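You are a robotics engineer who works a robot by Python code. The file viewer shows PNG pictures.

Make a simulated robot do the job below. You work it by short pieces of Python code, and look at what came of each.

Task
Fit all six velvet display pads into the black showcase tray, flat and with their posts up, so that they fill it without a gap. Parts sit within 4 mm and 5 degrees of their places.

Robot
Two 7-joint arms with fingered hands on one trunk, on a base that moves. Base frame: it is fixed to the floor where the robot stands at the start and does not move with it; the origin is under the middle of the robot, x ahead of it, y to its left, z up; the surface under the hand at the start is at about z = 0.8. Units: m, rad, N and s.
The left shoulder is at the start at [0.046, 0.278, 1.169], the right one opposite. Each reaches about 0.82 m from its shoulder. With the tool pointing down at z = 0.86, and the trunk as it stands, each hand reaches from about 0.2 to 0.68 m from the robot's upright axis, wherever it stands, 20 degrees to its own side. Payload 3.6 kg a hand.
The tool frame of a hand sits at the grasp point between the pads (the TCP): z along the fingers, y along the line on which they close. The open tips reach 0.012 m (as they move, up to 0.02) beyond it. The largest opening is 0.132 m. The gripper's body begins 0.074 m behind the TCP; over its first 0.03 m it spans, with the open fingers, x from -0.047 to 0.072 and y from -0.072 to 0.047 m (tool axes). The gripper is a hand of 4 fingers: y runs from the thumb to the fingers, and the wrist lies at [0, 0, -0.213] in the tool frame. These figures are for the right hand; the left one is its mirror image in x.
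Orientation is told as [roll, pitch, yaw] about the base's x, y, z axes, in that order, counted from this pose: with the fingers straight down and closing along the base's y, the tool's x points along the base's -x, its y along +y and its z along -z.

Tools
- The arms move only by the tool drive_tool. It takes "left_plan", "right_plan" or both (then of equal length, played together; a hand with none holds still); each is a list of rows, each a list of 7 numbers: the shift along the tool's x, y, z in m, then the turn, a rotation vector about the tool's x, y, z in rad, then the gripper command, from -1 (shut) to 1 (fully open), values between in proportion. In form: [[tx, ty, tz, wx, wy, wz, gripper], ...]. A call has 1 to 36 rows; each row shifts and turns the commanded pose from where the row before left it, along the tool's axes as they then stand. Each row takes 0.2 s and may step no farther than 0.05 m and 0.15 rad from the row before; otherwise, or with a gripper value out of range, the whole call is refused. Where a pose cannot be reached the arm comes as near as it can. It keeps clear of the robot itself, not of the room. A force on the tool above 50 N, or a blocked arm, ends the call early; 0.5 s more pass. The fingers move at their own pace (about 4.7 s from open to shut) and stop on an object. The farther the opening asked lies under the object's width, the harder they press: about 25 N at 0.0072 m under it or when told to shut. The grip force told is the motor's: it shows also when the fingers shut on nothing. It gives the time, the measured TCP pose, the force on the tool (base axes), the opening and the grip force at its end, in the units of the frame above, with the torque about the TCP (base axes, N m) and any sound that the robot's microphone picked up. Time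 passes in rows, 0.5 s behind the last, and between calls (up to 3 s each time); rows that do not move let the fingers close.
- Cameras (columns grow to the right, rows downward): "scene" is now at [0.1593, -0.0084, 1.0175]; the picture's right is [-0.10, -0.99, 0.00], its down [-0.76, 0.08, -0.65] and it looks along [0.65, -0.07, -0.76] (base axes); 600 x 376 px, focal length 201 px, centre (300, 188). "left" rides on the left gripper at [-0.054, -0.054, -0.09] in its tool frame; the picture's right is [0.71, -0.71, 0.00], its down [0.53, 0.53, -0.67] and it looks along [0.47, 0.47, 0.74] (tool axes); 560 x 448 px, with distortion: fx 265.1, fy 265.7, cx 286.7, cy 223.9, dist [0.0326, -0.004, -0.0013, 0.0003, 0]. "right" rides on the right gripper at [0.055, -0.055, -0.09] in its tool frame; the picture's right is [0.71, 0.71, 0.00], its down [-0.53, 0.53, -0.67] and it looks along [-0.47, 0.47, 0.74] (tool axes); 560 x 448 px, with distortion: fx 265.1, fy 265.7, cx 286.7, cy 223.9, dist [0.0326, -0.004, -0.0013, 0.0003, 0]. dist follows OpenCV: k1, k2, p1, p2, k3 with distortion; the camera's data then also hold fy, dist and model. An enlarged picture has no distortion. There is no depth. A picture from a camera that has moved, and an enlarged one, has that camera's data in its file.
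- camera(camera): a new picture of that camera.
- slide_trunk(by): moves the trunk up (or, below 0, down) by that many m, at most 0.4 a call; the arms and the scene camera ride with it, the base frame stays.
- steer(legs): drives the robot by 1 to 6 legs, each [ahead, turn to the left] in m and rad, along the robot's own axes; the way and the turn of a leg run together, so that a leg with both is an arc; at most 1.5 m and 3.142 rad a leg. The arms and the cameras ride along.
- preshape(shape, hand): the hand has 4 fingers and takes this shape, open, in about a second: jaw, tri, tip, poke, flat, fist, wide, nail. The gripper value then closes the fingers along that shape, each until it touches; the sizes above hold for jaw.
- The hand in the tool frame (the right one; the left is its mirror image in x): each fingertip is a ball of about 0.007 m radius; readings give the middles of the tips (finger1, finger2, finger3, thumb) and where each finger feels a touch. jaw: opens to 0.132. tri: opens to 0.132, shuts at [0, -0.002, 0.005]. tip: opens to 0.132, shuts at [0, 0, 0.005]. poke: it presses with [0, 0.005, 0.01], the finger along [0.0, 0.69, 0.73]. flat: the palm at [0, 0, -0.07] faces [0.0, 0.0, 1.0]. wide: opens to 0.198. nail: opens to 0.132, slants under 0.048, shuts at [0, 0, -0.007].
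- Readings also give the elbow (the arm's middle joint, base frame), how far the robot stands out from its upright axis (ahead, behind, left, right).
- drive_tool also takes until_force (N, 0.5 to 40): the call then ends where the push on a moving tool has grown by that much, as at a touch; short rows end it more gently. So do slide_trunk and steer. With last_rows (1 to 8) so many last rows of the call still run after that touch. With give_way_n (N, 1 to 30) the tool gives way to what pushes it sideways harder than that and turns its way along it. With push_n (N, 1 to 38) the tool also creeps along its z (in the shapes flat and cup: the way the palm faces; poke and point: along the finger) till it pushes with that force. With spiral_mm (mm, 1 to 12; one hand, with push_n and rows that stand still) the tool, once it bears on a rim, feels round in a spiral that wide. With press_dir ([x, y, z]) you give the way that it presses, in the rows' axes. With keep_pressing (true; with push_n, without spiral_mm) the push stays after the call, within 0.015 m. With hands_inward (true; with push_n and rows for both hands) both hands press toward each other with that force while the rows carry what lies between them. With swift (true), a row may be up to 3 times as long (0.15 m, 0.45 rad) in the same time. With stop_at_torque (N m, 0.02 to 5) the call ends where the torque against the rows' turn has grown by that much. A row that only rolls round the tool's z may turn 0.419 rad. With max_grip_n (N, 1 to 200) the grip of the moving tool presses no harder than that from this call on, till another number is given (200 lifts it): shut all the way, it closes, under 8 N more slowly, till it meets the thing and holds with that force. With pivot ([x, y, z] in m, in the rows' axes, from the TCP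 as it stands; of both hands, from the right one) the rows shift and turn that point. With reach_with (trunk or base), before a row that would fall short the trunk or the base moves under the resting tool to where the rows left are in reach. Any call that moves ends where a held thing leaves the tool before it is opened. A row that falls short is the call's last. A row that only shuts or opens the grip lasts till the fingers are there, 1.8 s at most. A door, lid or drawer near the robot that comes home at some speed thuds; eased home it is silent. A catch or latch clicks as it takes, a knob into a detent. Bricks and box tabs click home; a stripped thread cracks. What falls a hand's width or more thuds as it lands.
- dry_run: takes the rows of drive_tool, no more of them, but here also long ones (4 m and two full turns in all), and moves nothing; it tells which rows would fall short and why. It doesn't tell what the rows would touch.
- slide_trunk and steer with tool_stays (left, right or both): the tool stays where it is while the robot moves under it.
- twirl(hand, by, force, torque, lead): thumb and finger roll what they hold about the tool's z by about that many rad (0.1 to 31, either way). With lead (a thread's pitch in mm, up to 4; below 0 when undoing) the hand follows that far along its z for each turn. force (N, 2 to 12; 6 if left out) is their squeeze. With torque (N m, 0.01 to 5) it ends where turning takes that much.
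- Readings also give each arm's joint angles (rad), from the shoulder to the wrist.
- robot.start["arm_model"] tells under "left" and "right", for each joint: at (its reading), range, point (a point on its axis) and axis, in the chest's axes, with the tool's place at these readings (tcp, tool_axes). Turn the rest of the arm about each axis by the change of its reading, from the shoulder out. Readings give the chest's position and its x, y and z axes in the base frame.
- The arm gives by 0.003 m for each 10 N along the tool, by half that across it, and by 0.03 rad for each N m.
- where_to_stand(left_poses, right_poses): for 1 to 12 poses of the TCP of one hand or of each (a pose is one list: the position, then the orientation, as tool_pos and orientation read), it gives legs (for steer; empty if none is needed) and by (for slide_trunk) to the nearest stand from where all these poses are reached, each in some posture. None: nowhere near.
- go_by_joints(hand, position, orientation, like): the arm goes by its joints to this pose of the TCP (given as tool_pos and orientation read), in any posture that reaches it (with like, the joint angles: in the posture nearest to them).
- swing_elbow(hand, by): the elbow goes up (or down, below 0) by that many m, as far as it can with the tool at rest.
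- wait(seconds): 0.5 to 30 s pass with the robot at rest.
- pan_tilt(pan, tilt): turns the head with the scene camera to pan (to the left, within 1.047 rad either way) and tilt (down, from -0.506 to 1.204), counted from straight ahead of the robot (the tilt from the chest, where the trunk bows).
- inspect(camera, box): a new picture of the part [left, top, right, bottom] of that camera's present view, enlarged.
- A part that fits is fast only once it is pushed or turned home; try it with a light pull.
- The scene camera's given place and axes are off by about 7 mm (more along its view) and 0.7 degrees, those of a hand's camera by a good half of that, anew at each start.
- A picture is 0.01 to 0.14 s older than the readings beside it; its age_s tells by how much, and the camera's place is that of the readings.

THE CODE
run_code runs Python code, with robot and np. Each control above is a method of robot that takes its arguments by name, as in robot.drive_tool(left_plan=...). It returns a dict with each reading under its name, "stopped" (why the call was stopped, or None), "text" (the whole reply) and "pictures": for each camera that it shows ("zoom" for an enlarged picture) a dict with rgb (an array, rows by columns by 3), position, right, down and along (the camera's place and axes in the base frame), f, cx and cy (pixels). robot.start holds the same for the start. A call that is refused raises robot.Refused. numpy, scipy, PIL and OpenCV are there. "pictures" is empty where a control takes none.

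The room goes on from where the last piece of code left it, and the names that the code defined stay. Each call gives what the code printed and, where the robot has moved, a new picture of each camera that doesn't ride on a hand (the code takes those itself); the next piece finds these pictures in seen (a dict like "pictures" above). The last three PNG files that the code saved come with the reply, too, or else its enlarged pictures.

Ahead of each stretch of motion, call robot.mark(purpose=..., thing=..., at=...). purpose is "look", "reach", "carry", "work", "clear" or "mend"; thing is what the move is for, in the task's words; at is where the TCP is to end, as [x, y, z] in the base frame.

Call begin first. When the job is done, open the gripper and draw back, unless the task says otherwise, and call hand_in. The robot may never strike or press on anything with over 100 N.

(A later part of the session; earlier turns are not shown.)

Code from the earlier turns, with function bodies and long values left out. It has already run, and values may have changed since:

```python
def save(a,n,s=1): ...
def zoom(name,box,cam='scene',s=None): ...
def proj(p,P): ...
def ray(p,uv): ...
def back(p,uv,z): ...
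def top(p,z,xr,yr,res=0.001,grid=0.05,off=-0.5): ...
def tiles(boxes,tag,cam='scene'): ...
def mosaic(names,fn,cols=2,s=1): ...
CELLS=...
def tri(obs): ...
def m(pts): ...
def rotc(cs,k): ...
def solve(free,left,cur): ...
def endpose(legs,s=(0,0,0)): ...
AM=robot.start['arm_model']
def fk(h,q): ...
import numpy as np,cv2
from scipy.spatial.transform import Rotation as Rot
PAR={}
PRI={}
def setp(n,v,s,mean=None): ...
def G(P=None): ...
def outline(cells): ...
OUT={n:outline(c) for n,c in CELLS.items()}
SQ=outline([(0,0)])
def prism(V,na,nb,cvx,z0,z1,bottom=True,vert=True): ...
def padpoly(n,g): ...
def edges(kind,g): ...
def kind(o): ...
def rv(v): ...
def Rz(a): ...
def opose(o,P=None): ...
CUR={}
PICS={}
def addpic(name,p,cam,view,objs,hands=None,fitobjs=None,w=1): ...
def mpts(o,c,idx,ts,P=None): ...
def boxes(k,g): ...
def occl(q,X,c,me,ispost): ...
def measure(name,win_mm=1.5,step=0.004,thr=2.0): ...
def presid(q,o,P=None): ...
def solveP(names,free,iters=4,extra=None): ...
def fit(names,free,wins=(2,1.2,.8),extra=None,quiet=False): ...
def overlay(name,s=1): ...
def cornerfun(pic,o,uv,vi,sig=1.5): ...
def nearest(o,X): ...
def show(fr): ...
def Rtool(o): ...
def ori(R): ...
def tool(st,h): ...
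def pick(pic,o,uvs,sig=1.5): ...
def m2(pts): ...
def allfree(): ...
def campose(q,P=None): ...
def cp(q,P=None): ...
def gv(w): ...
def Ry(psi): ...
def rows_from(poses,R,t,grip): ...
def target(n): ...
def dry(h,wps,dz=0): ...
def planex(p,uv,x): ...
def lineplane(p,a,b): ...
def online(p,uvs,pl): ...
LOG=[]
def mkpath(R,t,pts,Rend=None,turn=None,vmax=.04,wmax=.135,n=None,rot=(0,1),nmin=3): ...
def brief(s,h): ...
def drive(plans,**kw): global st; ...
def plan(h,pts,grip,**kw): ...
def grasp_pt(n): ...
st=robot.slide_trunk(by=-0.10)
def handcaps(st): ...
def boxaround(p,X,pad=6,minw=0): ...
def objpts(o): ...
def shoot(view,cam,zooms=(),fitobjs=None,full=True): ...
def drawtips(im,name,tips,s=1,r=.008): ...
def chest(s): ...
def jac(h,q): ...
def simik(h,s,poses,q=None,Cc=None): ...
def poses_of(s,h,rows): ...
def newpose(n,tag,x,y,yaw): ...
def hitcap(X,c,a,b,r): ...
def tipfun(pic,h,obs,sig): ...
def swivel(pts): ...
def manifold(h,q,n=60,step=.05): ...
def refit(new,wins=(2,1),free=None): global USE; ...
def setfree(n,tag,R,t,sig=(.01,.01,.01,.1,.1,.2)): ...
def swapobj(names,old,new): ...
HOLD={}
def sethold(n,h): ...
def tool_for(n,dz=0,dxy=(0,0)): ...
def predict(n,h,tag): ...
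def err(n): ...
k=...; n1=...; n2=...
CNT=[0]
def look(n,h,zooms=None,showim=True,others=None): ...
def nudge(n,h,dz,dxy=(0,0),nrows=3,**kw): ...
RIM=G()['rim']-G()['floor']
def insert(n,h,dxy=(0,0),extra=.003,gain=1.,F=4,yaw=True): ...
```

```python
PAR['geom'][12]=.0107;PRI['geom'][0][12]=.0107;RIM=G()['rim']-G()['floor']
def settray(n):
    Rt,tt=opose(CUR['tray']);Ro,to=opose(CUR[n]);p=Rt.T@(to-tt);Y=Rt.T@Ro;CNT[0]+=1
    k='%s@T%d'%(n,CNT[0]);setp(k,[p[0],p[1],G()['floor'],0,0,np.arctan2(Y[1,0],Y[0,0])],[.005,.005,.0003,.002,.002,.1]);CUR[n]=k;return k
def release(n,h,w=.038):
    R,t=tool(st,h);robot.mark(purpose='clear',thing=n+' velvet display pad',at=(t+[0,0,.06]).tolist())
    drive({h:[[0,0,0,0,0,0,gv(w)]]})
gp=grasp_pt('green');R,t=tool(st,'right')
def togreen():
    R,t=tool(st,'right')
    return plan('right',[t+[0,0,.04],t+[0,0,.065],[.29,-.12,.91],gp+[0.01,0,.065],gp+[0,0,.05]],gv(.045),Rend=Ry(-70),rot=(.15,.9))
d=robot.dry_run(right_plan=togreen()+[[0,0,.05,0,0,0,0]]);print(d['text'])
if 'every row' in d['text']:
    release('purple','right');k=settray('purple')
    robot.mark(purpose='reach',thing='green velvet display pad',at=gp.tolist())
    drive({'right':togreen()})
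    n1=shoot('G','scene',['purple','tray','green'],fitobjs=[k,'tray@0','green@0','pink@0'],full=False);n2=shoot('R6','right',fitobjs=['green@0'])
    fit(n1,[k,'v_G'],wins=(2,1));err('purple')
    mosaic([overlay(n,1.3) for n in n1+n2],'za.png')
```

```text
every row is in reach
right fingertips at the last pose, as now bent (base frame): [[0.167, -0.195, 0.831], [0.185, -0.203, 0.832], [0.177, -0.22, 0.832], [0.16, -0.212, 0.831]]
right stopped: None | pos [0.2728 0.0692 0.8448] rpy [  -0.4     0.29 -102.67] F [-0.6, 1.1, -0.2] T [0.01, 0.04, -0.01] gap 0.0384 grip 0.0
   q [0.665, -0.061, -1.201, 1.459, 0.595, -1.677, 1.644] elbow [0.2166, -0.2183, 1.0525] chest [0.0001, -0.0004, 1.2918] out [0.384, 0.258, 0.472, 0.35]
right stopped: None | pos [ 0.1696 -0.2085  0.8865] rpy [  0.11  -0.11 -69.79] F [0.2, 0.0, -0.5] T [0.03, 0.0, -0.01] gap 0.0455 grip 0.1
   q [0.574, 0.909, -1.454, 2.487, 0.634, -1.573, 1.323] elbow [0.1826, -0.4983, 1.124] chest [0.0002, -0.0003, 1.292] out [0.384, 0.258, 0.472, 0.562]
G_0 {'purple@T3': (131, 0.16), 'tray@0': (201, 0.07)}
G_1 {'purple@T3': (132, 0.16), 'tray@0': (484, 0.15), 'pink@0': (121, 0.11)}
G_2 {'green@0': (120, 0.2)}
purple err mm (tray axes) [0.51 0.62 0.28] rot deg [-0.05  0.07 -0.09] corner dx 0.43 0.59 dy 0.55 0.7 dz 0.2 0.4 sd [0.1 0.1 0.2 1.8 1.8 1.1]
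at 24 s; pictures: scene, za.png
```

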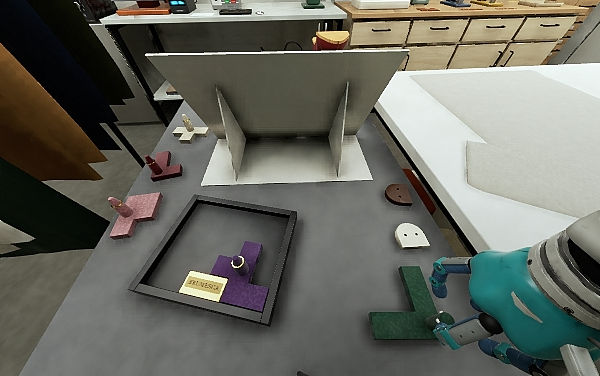

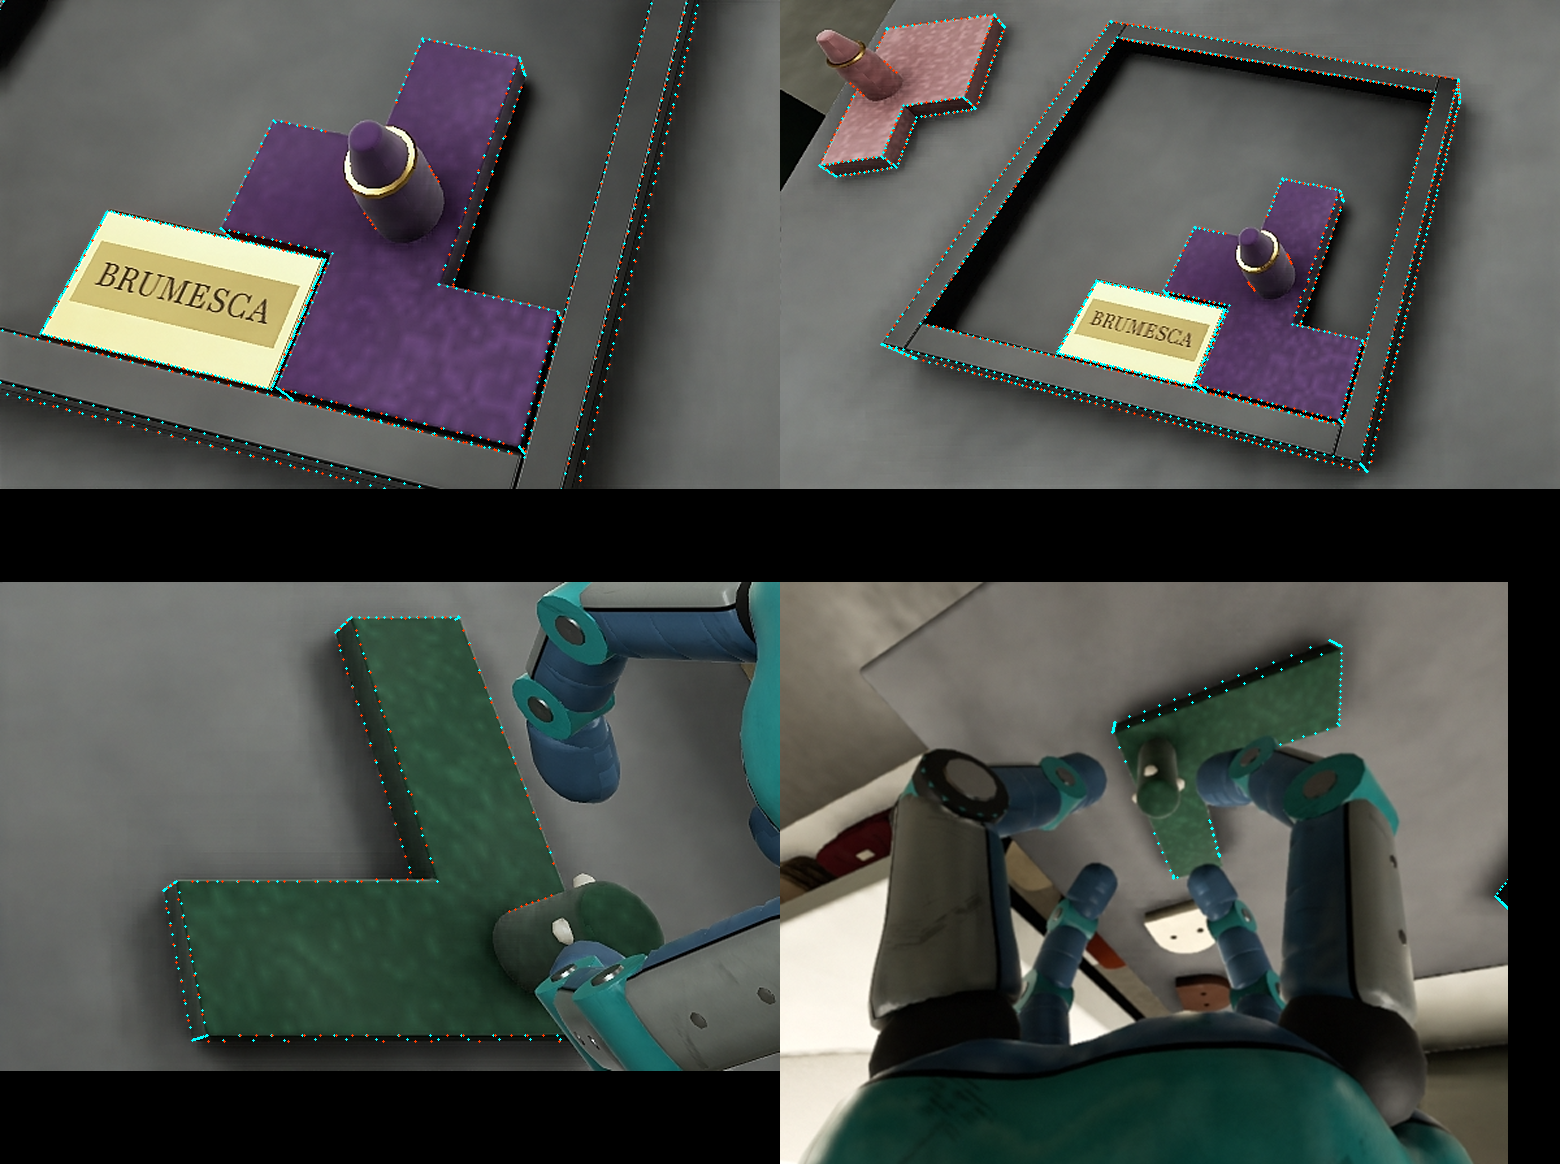

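```python
refit(n1+n2);show(['green@0','tray@0','m_right'])
def grab(n,h,Rend=None,force=15,gp=None):
    gp=grasp_pt(n) if gp is None else gp;R,t=tool(st,h)
    robot.mark(purpose='reach',thing=n+' velvet display pad',at=gp.tolist())
    rows=plan(h,[[gp[0],gp[1],(gp[2]+t[2])/2],gp],gv(.042),Rend=R if Rend is None else Rend,vmax=.02)
    drive({h:rows+[[0,0,0,0,0,0,gv(.042)]]+[[0,0,0,0,0,0,-1]]*2},max_grip_n=force);print(st[h+'_fingertips'],st.get(h+'_touch'))
    v=PAR[CUR[n]];k=newpose(n,'g',v[0],v[1],v[5]);CNT[0]+=1;b='H%d'%(CNT[0]+10)
    n2=shoot(b,h,[(130,0,430,240)],fitobjs=[k]);fit(n2,[k],wins=(2.5,1.5,1));print(PAR[k]-v);sethold(n,h)
    mosaic([overlay(x,1.4) for x in n2],'za.png')
grab('green','right',Ry(-70),force=18)
```

```text
G_0 {'purple@T3': (129, 0.16), 'tray@0': (201, 0.07)} [-0.0002  0.     -0.0001  0.0003  0.0003 -0.0005]
G_1 {'purple@T3': (130, 0.16), 'tray@0': (484, 0.14), 'pink@0': (121, 0.11)} [-0.0002  0.     -0.0001  0.0003  0.0003 -0.0005]
G_2 {'green@0': (120, 0.19)} [-0.0002  0.     -0.0001  0.0003  0.0003 -0.0005]
R6 {'green@0': (104, 0.15)} [-0.0004  0.0003 -0.0011 -0.0002 -0.0006  0.0005]
green@0 [ 0.1711 -0.2064 -0.      0.      0.     -0.0995] +- [0.5 0.5 0.  0.  0.  2.2]
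tray@0 [ 0.3202  0.1078  0.     -0.     -0.     -0.3002] +- [0.5 0.4 0.  0.  0.  2.1]
m_right [-0.0004  0.0056  0.0027 -0.0016 -0.0028 -0.0013  0.0006 -0.0057 -0.0011] +- [0.5 1.  1.2 1.4 1.7 1.7 1.3 1.1 1.3]
right stopped: None | pos [ 0.1735 -0.2053  0.8353] rpy [  0.11  -0.11 -69.79] F [-0.5, -0.6, 0.5] T [-0.01, 0.02, 0.0] gap 0.0131 grip 12.3
   q [0.513, 0.86, -1.497, 2.318, 0.543, -1.461, 1.264] elbow [0.1709, -0.4886, 1.1045] chest [0.0, -0.0004, 1.2919] out [0.383, 0.258, 0.472, 0.554]
[[0.014, 0.0002, 0.0052], [0.0, 0.0129, 0.0057], [-0.0122, 0.0006, 0.0045], [0.0001, -0.0131, 0.0048]] [[0.0097, -0.0006, 0.0052], [-0.0003, 0.0091, 0.0052], [-0.0085, -0.0001, 0.0055], [-0.0003, -0.0089, 0.0049]]
H14 {'green@g': (69, 0.18)}
H14_0 {'green@g': (34, 0.13)}
[ 0.0009  0.0021  0.     -0.     -0.     -0.006 ]
in hand [ 0.0015 -0.0012  0.0369] axis [-0.002  0.002 -1.   ] yaw 116.26
at 27 s; pictures: scene, za.png
```

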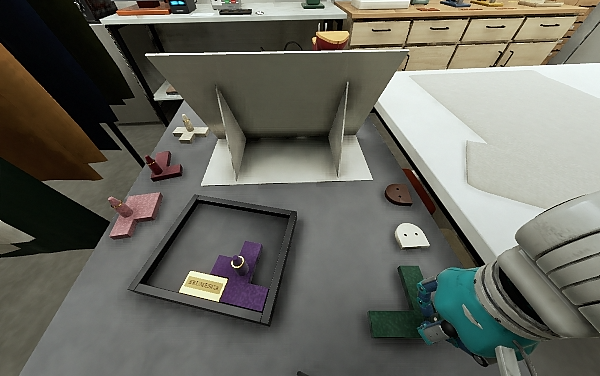

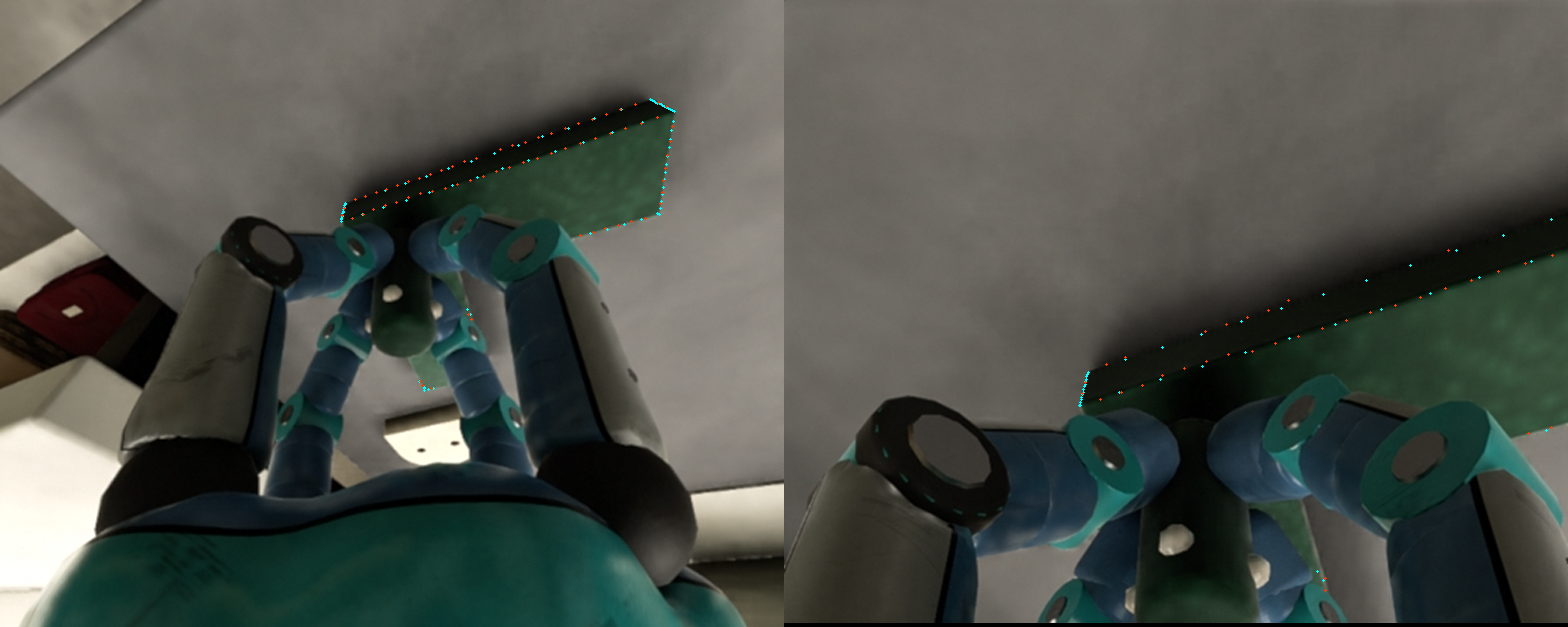

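```python
p=cp('S1');TL=tri([(p,(438/2.5,286/2.5)),(cp('R1'),(522/1.5,375/1.5))]);TR=back(p,[(970/2.5,275/2.5)],TL[2])[0]
BL,BR,NL,NR,GL,GR=back(p,np.array([(569,409),(876,400),(537,523),(907,509),(612,513),(834,506)])/2.5,.802)
nrm=np.cross(TR-TL,BL-TL);nrm/=np.linalg.norm(nrm);GLt,GRt=online(p,np.array([(577,330),(849,324)])/2.5,(nrm,TL))
print(np.array([TL,TR,BL,BR,NL,NR,GL,GR,GLt,GRt]))
def quad(a,b,c,d,s=.008):
    n=int(max(np.linalg.norm(a-b),np.linalg.norm(c-d))/s)+2;m_=int(max(np.linalg.norm(a-c),np.linalg.norm(b-d))/s)+2
    u,v=np.meshgrid(np.linspace(0,1,n),np.linspace(0,1,m_));u=u.reshape(-1,1);v=v.reshape(-1,1)
    return (a*(1-u)+b*u)*(1-v)+(c*(1-u)+d*u)*v
SIGN=np.vstack([quad(TL,TR,BL,BR),quad(BL,BR,NL,NR),quad(GLt,GLt,GL,GL+(BL-NL)),quad(GRt,GRt,GR,GR+(BR-NR))])
from scipy.spatial import cKDTree
def padcloud(n,post=True):
    g=G();V=padpoly(n,g);W=np.roll(V,-1,0);P=np.vstack([a+(b-a)*np.linspace(0,1,int(np.linalg.norm(b-a)/.004)+2)[:,None] for a,b in zip(V,W)])
    I=np.vstack([np.array(c)*g['c']+[dx,dy] for c in CELLS[n] for dx in(-.011,-.004,.004,.011) for dy in(-.011,-.004,.004,.011)]);P=np.vstack([P,I])
    X=np.vstack([np.c_[P,np.full(len(P),z)] for z in(0,g['h'])])
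    if post:
        a=np.linspace(0,2*np.pi,12,endpoint=False)
        X=np.vstack([X]+[np.c_[r_*np.cos(a),r_*np.sin(a),np.full(12,g['h']+z)] for z,r_ in[(.005,.01),(.012,.01),(.02,.01),(.027,.01),(.033,.012),(.04,.009),(.046,.008),(.052,.005)]])
    return X
def obstacles(skip=()):
    g=G();O={'sign':SIGN}
    for n,o in CUR.items():
        if n in skip: continue
        R,t=opose(o)
        if n=='tray':X=np.vstack([quad(np.array([lo[0],lo[1],hi[2]]),np.array([hi[0],lo[1],hi[2]]),np.array([lo[0],hi[1],hi[2]]),np.array(hi),.005) for lo,hi in boxes('tray',g)])
        else:X=padcloud(n)
        O[n]=X@R.T+t
    O['rack']=quad(np.array([.14,.46,.8]),np.array([.95,.46,.8]),np.array([.14,.46,1.7]),np.array([.95,.46,1.7]),.015)
    return {k:cKDTree(v) for k,v in O.items()}
def handspheres(h,r_=.015):
    S=[];sx=-1 if h=='left' else 1
    def seg(a,b,r):
        for s in np.linspace(0,1,7):S.append([*(np.array(a)*(1-s)+np.array(b)*s),r])
    for u in np.array([[1,0,0],[0,1,0],[-1,0,0],[0,-1,0.]]):
        kn=u*np.interp(r_,[.007,.034,.073],[.033,.05,.065])+[0,0,-.028];seg(u*r_+[0,0,.005],kn,.009);seg(kn,u*.033+[0,0,-.075],.011)
    seg([0,0,-.105],[0,0,-.2],.048);seg([sx*.062,-.062,-.098],[sx*.03,-.03,-.115],.024)
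    return np.array(S)
def clear(h,poses,held=None,r_=.015,skip=(),q=None,Cc=None,arm=True):
    O=obstacles([held]+list(skip));S=handspheres(h,r_);res={};P0=[tool(st,h)]+poses if q is None else poses;fine=[]
    for (Ra,ta),(Rb,tb) in zip(P0[:-1],P0[1:]):
        w=Rot.from_matrix(Ra.T@Rb).as_rotvec();fine+=[(Ra@rv(w*s),ta+(tb-ta)*s) for s in(.25,.5,.75,1)]
    def upd(k,v,i):
        if k not in res or v<res[k][0]:res[k]=(round(float(v),3),i)
    pc=None if held is None else padcloud(held,False)@HOLD[held][0].T+HOLD[held][1]
    for i,(R,t) in enumerate(fine):
        for k,T_ in O.items():
            upd('hand-'+k,(T_.query(S[:,:3]@R.T+t)[0]-S[:,3]).min(),i//4)
            if held:upd('pad-'+k,T_.query(pc@R.T+t)[0].min(),i//4)
    o=simik(h,st,poses,q=q,Cc=Cc)
    for i,(qq,pts,e) in enumerate(o):
        s=np.linspace(0,1,15)[:,None];A=np.vstack([pts[1]*(1-s)+pts[3]*s,pts[3]*(1-s)+pts[5]*s])
        for k in('sign','rack'):upd('arm-'+k,O[k].query(A)[0].min()-.06,i)
    print({k:v for k,v in res.items() if v[0]<.05});Q=np.array([x[0] for x in o]);rg=np.array(AM[h]['range'])
    print('  end q',Q[-1].round(2),'elbow',o[-1][1][3].round(3),'swivel %.0f'%swivel(o[-1][1]),'limit margin',np.minimum(Q-rg[:,0],rg[:,1]-Q).min(0).round(2),'ikerr %.4f'%max(x[2] for x in o))
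    return o
Rg,tg=tool_for('green',RIM+.005);R,t=tool(st,'right');zc=.93
rows=plan('right',[t+[0,0,.025],t+[0.01,0,.05],[.3,-.13,zc],[tg[0],tg[1],zc],tg+[0,0,.03],tg],-1,Rend=Rg,turn=168,rot=(.1,.88));print(len(rows),tg)
clear('right',poses_of(st,'right',rows),'green')
d=robot.dry_run(right_plan=rows);print(d['text'])
```

```text
[[ 0.5337  0.1904  1.0642]
 [ 0.5071 -0.2244  1.0642]
 [ 0.6828  0.1824  0.802 ]
 [ 0.6578 -0.2386  0.802 ]
 [ 0.4944  0.192   0.802 ]
 [ 0.4711 -0.2245  0.802 ]
 [ 0.4997  0.1098  0.802 ]
 [ 0.4838 -0.1427  0.802 ]
 [ 0.5662  0.1061  0.9978]
 [ 0.5501 -0.1467  0.9975]]
27 [0.379  0.0726 0.8657]
{'hand-tray': (0.028, 26), 'pad-tray': (0.005, 26), 'hand-purple': (0.045, 26), 'pad-purple': (0.006, 26)}
  end q [ 1.28 -0.01 -1.61  1.12  1.34 -1.19 -1.87] elbow [ 0.314 -0.187  1.191] swivel -88 limit margin [1.6  0.39 0.95 0.1  1.49 0.46 1.13] ikerr 0.0000
every row is in reach
right fingertips at the last pose, as now bent (base frame): [[0.382, 0.058, 0.86], [0.367, 0.07, 0.86], [0.378, 0.083, 0.86], [0.392, 0.074, 0.86]]
at 27 s; pictures: scene
```

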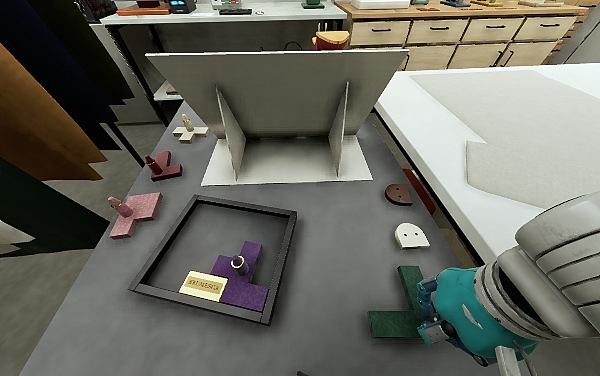

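```python
Rg,tg=tool_for('green',RIM+.007)
rows=plan('right',[t+[0,0,.025],t+[0.01,0,.05],[.3,-.13,zc],[tg[0],tg[1],zc],tg+[0,0,.03],tg],-1,Rend=Rg,turn=168,rot=(.1,.88))
robot.mark(purpose='carry',thing='green velvet display pad',at=tool_for('green')[1].tolist())
drive({'right':rows});nn=look('green','right')
```

```text
right stopped: None | pos [0.379  0.0703 0.8652] rpy [ 0.06  0.   98.61] F [-0.5, 0.1, -0.4] T [0.01, -0.04, 0.03] gap 0.0123 grip 12.4
   q [1.283, 0.002, -1.616, 1.136, 1.34, -1.194, -1.85] elbow [0.3183, -0.1882, 1.1916] chest [0.0003, -0.0004, 1.2923] out [0.466, 0.26, 0.472, 0.354]
   S15_0 {'green': (122, 0.13), 'tray': (104, 0.06), 'purple': (33, 0.1)} [-0.4  0.3  0.1  0.2  1.   0.1]
   S15_1 {'green': (123, 0.13), 'tray': (416, 0.12), 'purple': (132, 0.19)} [-0.4  0.3  0.1  0.2  1.   0.1]
   H15 {'green': (68, 0.14), 'tray': (285, 0.15), 'purple': (1, 0.13)} [ 0.8  0.4  0.  -0.6 -0.3  1.7]
   H15_0 {'green': (44, 0.1), 'tray': (114, 0.15)} [ 0.8  0.4  0.  -0.6 -0.3  1.7]
green err mm (tray axes) [-0.57 -2.35 19.43] rot deg [-0.46  0.08 -0.79] corner dx -1.73 -0.34 dy -2.57 -1.19 dz 19.3 20.1 sd [0.1 0.1 0.1 2.2 3.8 1.4]
in hand [0.001  0.0001 0.0366] axis [-0.0065 -0.0038 -1.    ] yaw 116.59
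at 33 s; pictures: scene, za.png
```

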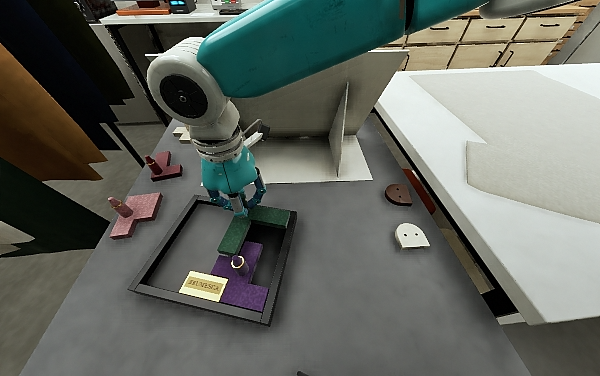

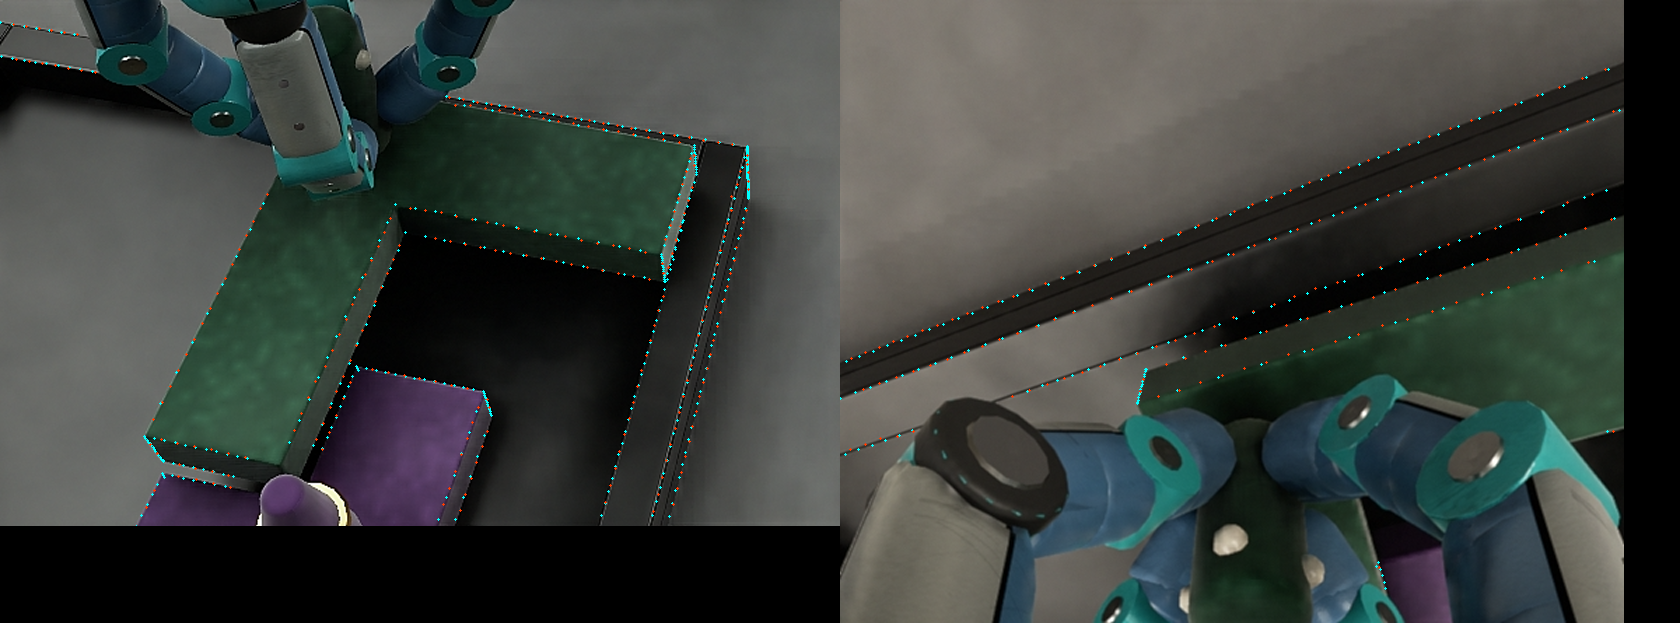

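```python
def gaps(n):
    """least plan-view gap (mm) of pad n to walls, plate and the pads in the tray"""
    g=G();Rt,tt=opose(CUR['tray'])
    def poly(k):
        R,t=opose(CUR[k]);return ((np.c_[padpoly(k,g),np.zeros(len(OUT[k][0]))]@R.T+t-tt)@Rt)[:,:2]*1000
    A=poly(n);out=dict(far=g['ix']*1e3-A[:,0].max(),near=g['ix']*1e3+A[:,0].min(),left=g['iy']*1e3-A[:,1].max(),right=g['iy']*1e3+A[:,1].min())
    Ps={k:poly(k) for k,o in CUR.items() if '@T' in o and k!=n};Ps['plate']=(2*SQ[0]*[g['c']/2-g['plg'],g['c']-g['plg']]+[-2*g['c'],0])*1000
    sd=lambda P,Q:min(-cv2.pointPolygonTest(P.astype(np.float32),(float(x),float(y)),True) for x,y in Q)
    for k,B in Ps.items():out[k]=min(sd(A,B),sd(B,A))
    print('  gaps',n,{k:round(float(v),2) for k,v in out.items() if v<8});return min(out.values())
nudge('green','right',RIM+.0025,(.0004,0));nn=look('green','right');gaps('green')
```

```text
right stopped: None | pos [0.3815 0.0742 0.8637] rpy [ 0.   -0.52 99.35] F [0.3, 0.3, -1.1] T [0.02, -0.02, 0.01] gap 0.0123 grip 12.6
   q [1.279, -0.003, -1.613, 1.119, 1.34, -1.185, -1.876] elbow [0.3175, -0.1875, 1.1919] chest [0.0003, -0.0004, 1.2923] out [0.468, 0.26, 0.472, 0.355]
   S16_0 {'green': (126, 0.12), 'tray': (109, 0.05), 'purple': (33, 0.08)} [-0.3  0.4  0.1  0.5  0.8  0.2]
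   S16_1 {'green': (127, 0.12), 'tray': (419, 0.12), 'purple': (132, 0.18)} [-0.3  0.4  0.1  0.5  0.8  0.2]
   H16 {'green': (68, 0.16), 'tray': (299, 0.12)} [ 1.1  0.1 -1.2  0.6 -0.9  1.6]
   H16_0 {'green': (44, 0.09), 'tray': (109, 0.14)} [ 1.1  0.1 -1.2  0.6 -0.9  1.6]
green err mm (tray axes) [ 0.53  1.1  18.11] rot deg [-0.17  0.17  0.08] corner dx 0.5 0.64 dy 0.98 1.12 dz 18.0 18.4 sd [0.1 0.1 0.1 2.2 3.6 1.4]
in hand [0.0022 0.0007 0.0365] axis [-0.0104 -0.004  -0.9999] yaw 116.47
  gaps green {'far': 0.97, 'right': 2.69, 'purple': 1.82}
at 34 s; pictures: scene, za.png
```

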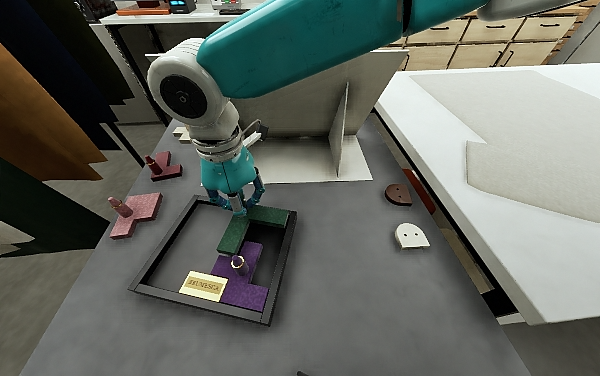

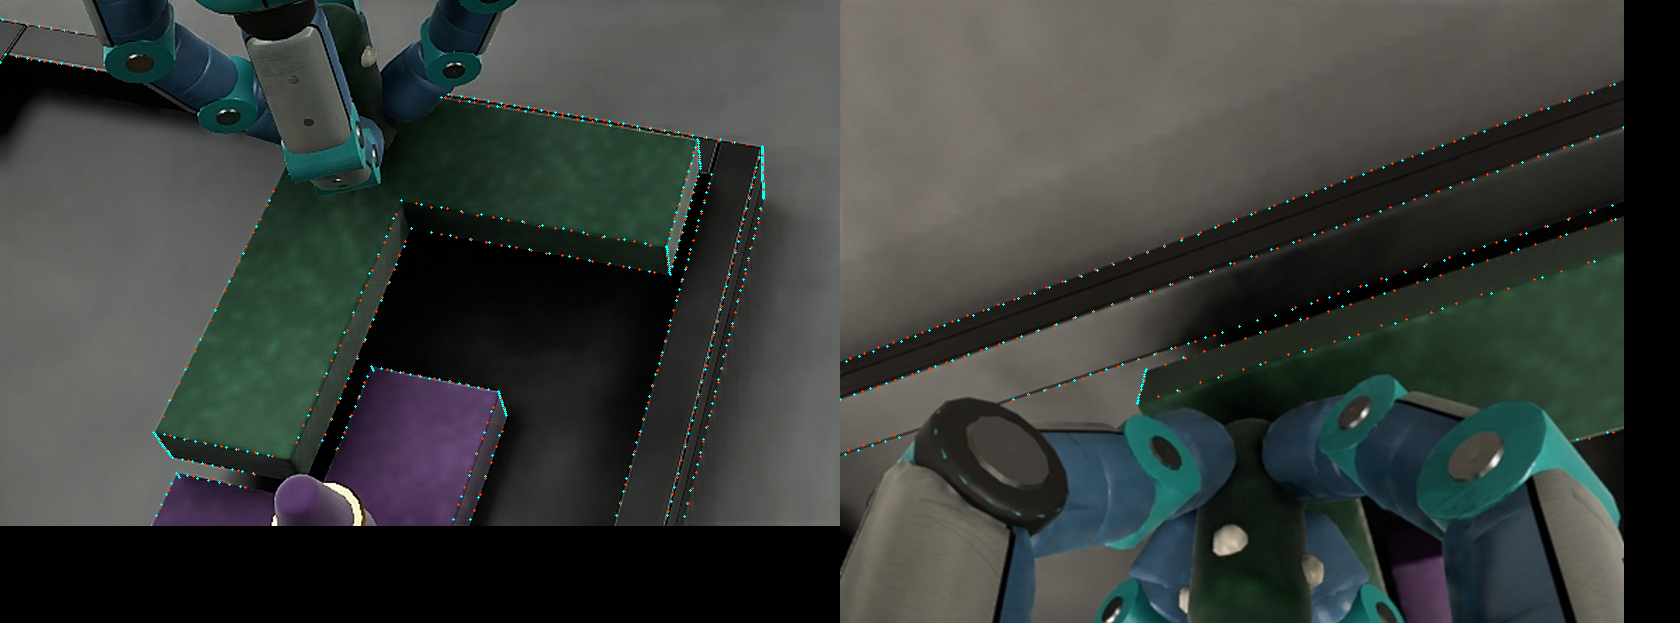

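```python
insert('green','right',(.0003,-.0003));nn=look('green','right');gaps('green')
```

```text
right stopped: stopped in row 8 (right hand): the force on the tool changed by as much as was asked; the commanded pose now lies on the row's line, as far along as the tool got | pos [0.3802 0.0728 0.8465] rpy [ 0.   -0.52 99.35] F [0.3, -0.5, 0.0] T [0.04, -0.02, -0.01] gap 0.0124 grip 18.7
   q [1.246, -0.026, -1.628, 1.072, 1.323, -1.162, -1.895] elbow [0.3102, -0.1831, 1.1807] chest [0.0002, -0.0004, 1.2923] out [0.467, 0.26, 0.472, 0.355]
   S17_0 {'green': (89, 0.08), 'tray': (122, 0.06), 'purple': (42, 0.15)} [-0.4  0.3  0.2  0.4  1.  -0.2]
   S17_1 {'green': (88, 0.13), 'tray': (434, 0.12), 'purple': (132, 0.18)} [-0.4  0.3  0.2  0.4  1.  -0.2]
   H17 {'green': (40, 0.08), 'tray': (275, 0.09), 'purple': (7, 0.09)} [ 0.4 -0.3 -0.8 -0.1 -0.5  0.3]
   H17_0 {'green': (22, 0.12), 'tray': (91, 0.12)} [ 0.4 -0.3 -0.8 -0.1 -0.5  0.3]
green err mm (tray axes) [-0.17 -0.37  1.21] rot deg [-0.36 -0.03  0.04] corner dx -0.18 -0.11 dy -0.43 -0.36 dz 1.1 1.7 sd [0.1 0.1 0.1 2.3 4.  1.5]
in hand [0.002  0.0005 0.0362] axis [-0.0149 -0.0024 -0.9999] yaw 116.51
  gaps green {'far': 1.72, 'right': 1.23, 'purple': 0.91}
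at 37 s; pictures: scene, za.png
```

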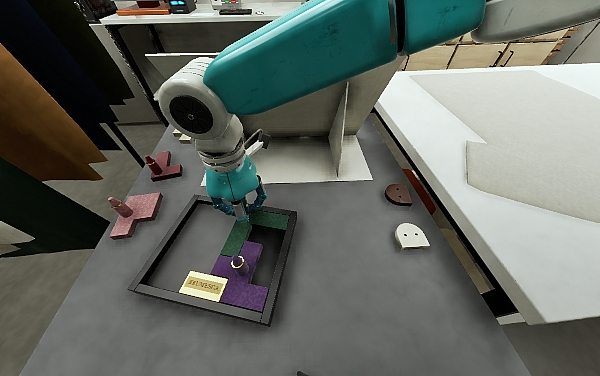

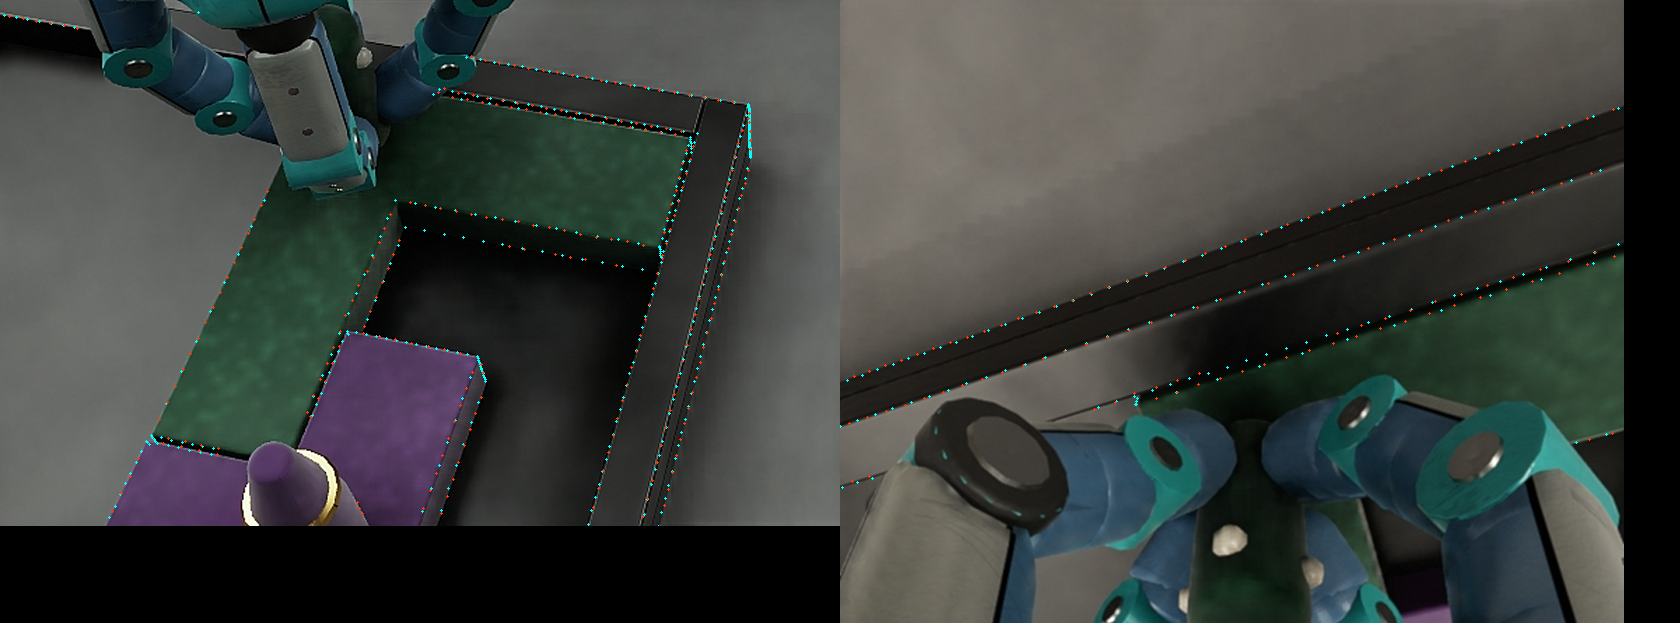

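```python
release('green','right');k=settray('green');R,t=tool(st,'right')
park=[.30,-.27,1.0]
rows=plan('right',[t+[0,0,.05],t+[0,0,.085],[.34,-.1,.97],park],gv(.038),turn=-50,rot=(.2,1))
clear('right',poses_of(st,'right',rows),r_=.026)
d=robot.dry_run(right_plan=rows);print(d['text'])
if 'every row' in d['text']:
    robot.mark(purpose='clear',thing='green velvet display pad',at=park)
    drive({'right':rows})
    n1=shoot('I','scene',['green','tray','pink','red','cream'],fitobjs=[CUR[x] for x in CUR if x!='blue'],full=False)
    PRI[k][1][2]=.001;PRI[CUR['purple']][1][2]=.001
    fit(n1,[k,CUR['purple'],'v_I'],wins=(2,1));err('purple');err('green')
    L2=robot.camera(camera='left')['pictures']['left']
    mosaic([overlay('I_1',1.3),overlay('I_0',1.3)],'za.png');zoom('zb',[300,0,560,300],'left')
    save(robot.camera(camera='right')['pictures']['right']['rgb'],'zc.png',1.7)
```

```text
right stopped: None | pos [0.3802 0.0729 0.8468] rpy [ 0.   -0.52 99.35] F [0.6, -0.7, 0.0] T [0.03, -0.01, -0.01] gap 0.0379 grip 0.0
   q [1.246, -0.026, -1.628, 1.072, 1.325, -1.162, -1.895] elbow [0.3102, -0.1831, 1.1807] chest [0.0003, -0.0004, 1.2923] out [0.467, 0.26, 0.472, 0.355]
{'hand-tray': (0.012, 0), 'hand-purple': (0.027, 0), 'hand-green': (0.003, 0)}
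  end q [ 1.21  1.29 -1.52  2.38  1.3  -1.24 -1.04] elbow [ 0.223 -0.532  1.313] swivel -76 limit margin [1.59 0.39 0.95 0.13 1.48 0.7  1.11] ikerr 0.0000
every row is in reach
right fingertips at the last pose, as now bent (base frame): [[0.284, -0.291, 0.994], [0.282, -0.255, 0.994], [0.318, -0.251, 0.995], [0.321, -0.288, 0.994]]
right stopped: None | pos [ 0.2995 -0.2727  0.9987] rpy [ 0.11 -0.57 49.39] F [-0.8, 0.7, -0.3] T [0.02, -0.02, -0.03] gap 0.038 grip 0.0
   q [1.185, 1.299, -1.497, 2.393, 1.293, -1.246, -1.051] elbow [0.2184, -0.5341, 1.3109] chest [0.0001, -0.0005, 1.292] out [0.383, 0.26, 0.472, 0.605]
I_0 {'tray@0': (149, 0.07), 'purple@T3': (44, 0.15), 'green@T8': (110, 0.12)}
I_1 {'tray@0': (464, 0.11), 'pink@0': (121, 0.11), 'purple@T3': (130, 0.17), 'green@T8': (122, 0.16)}
I_2 {'tray@0': (30, 0.26), 'pink@0': (121, 0.09)}
I_3 {'red@0': (114, 0.11)}
I_4 {'cream@0': (118, 0.17)}
purple err mm (tray axes) [0.54 0.49 0.61] rot deg [-0.02  0.   -0.12] corner dx 0.44 0.64 dy 0.39 0.6 dz 0.6 0.6 sd [0.1 0.1 0.4 1.9 1.9 1.4]
green err mm (tray axes) [-0.25 -0.    1.04] rot deg [-0.06 -0.11  0.26] corner dx -0.32 0.14 dy -0.39 0.07 dz 0.9 1.2 sd [0.2 0.2 0.4 1.8 1.8 1.7]
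at 41 s; pictures: scene, za.png, zb.png, zc.png
```

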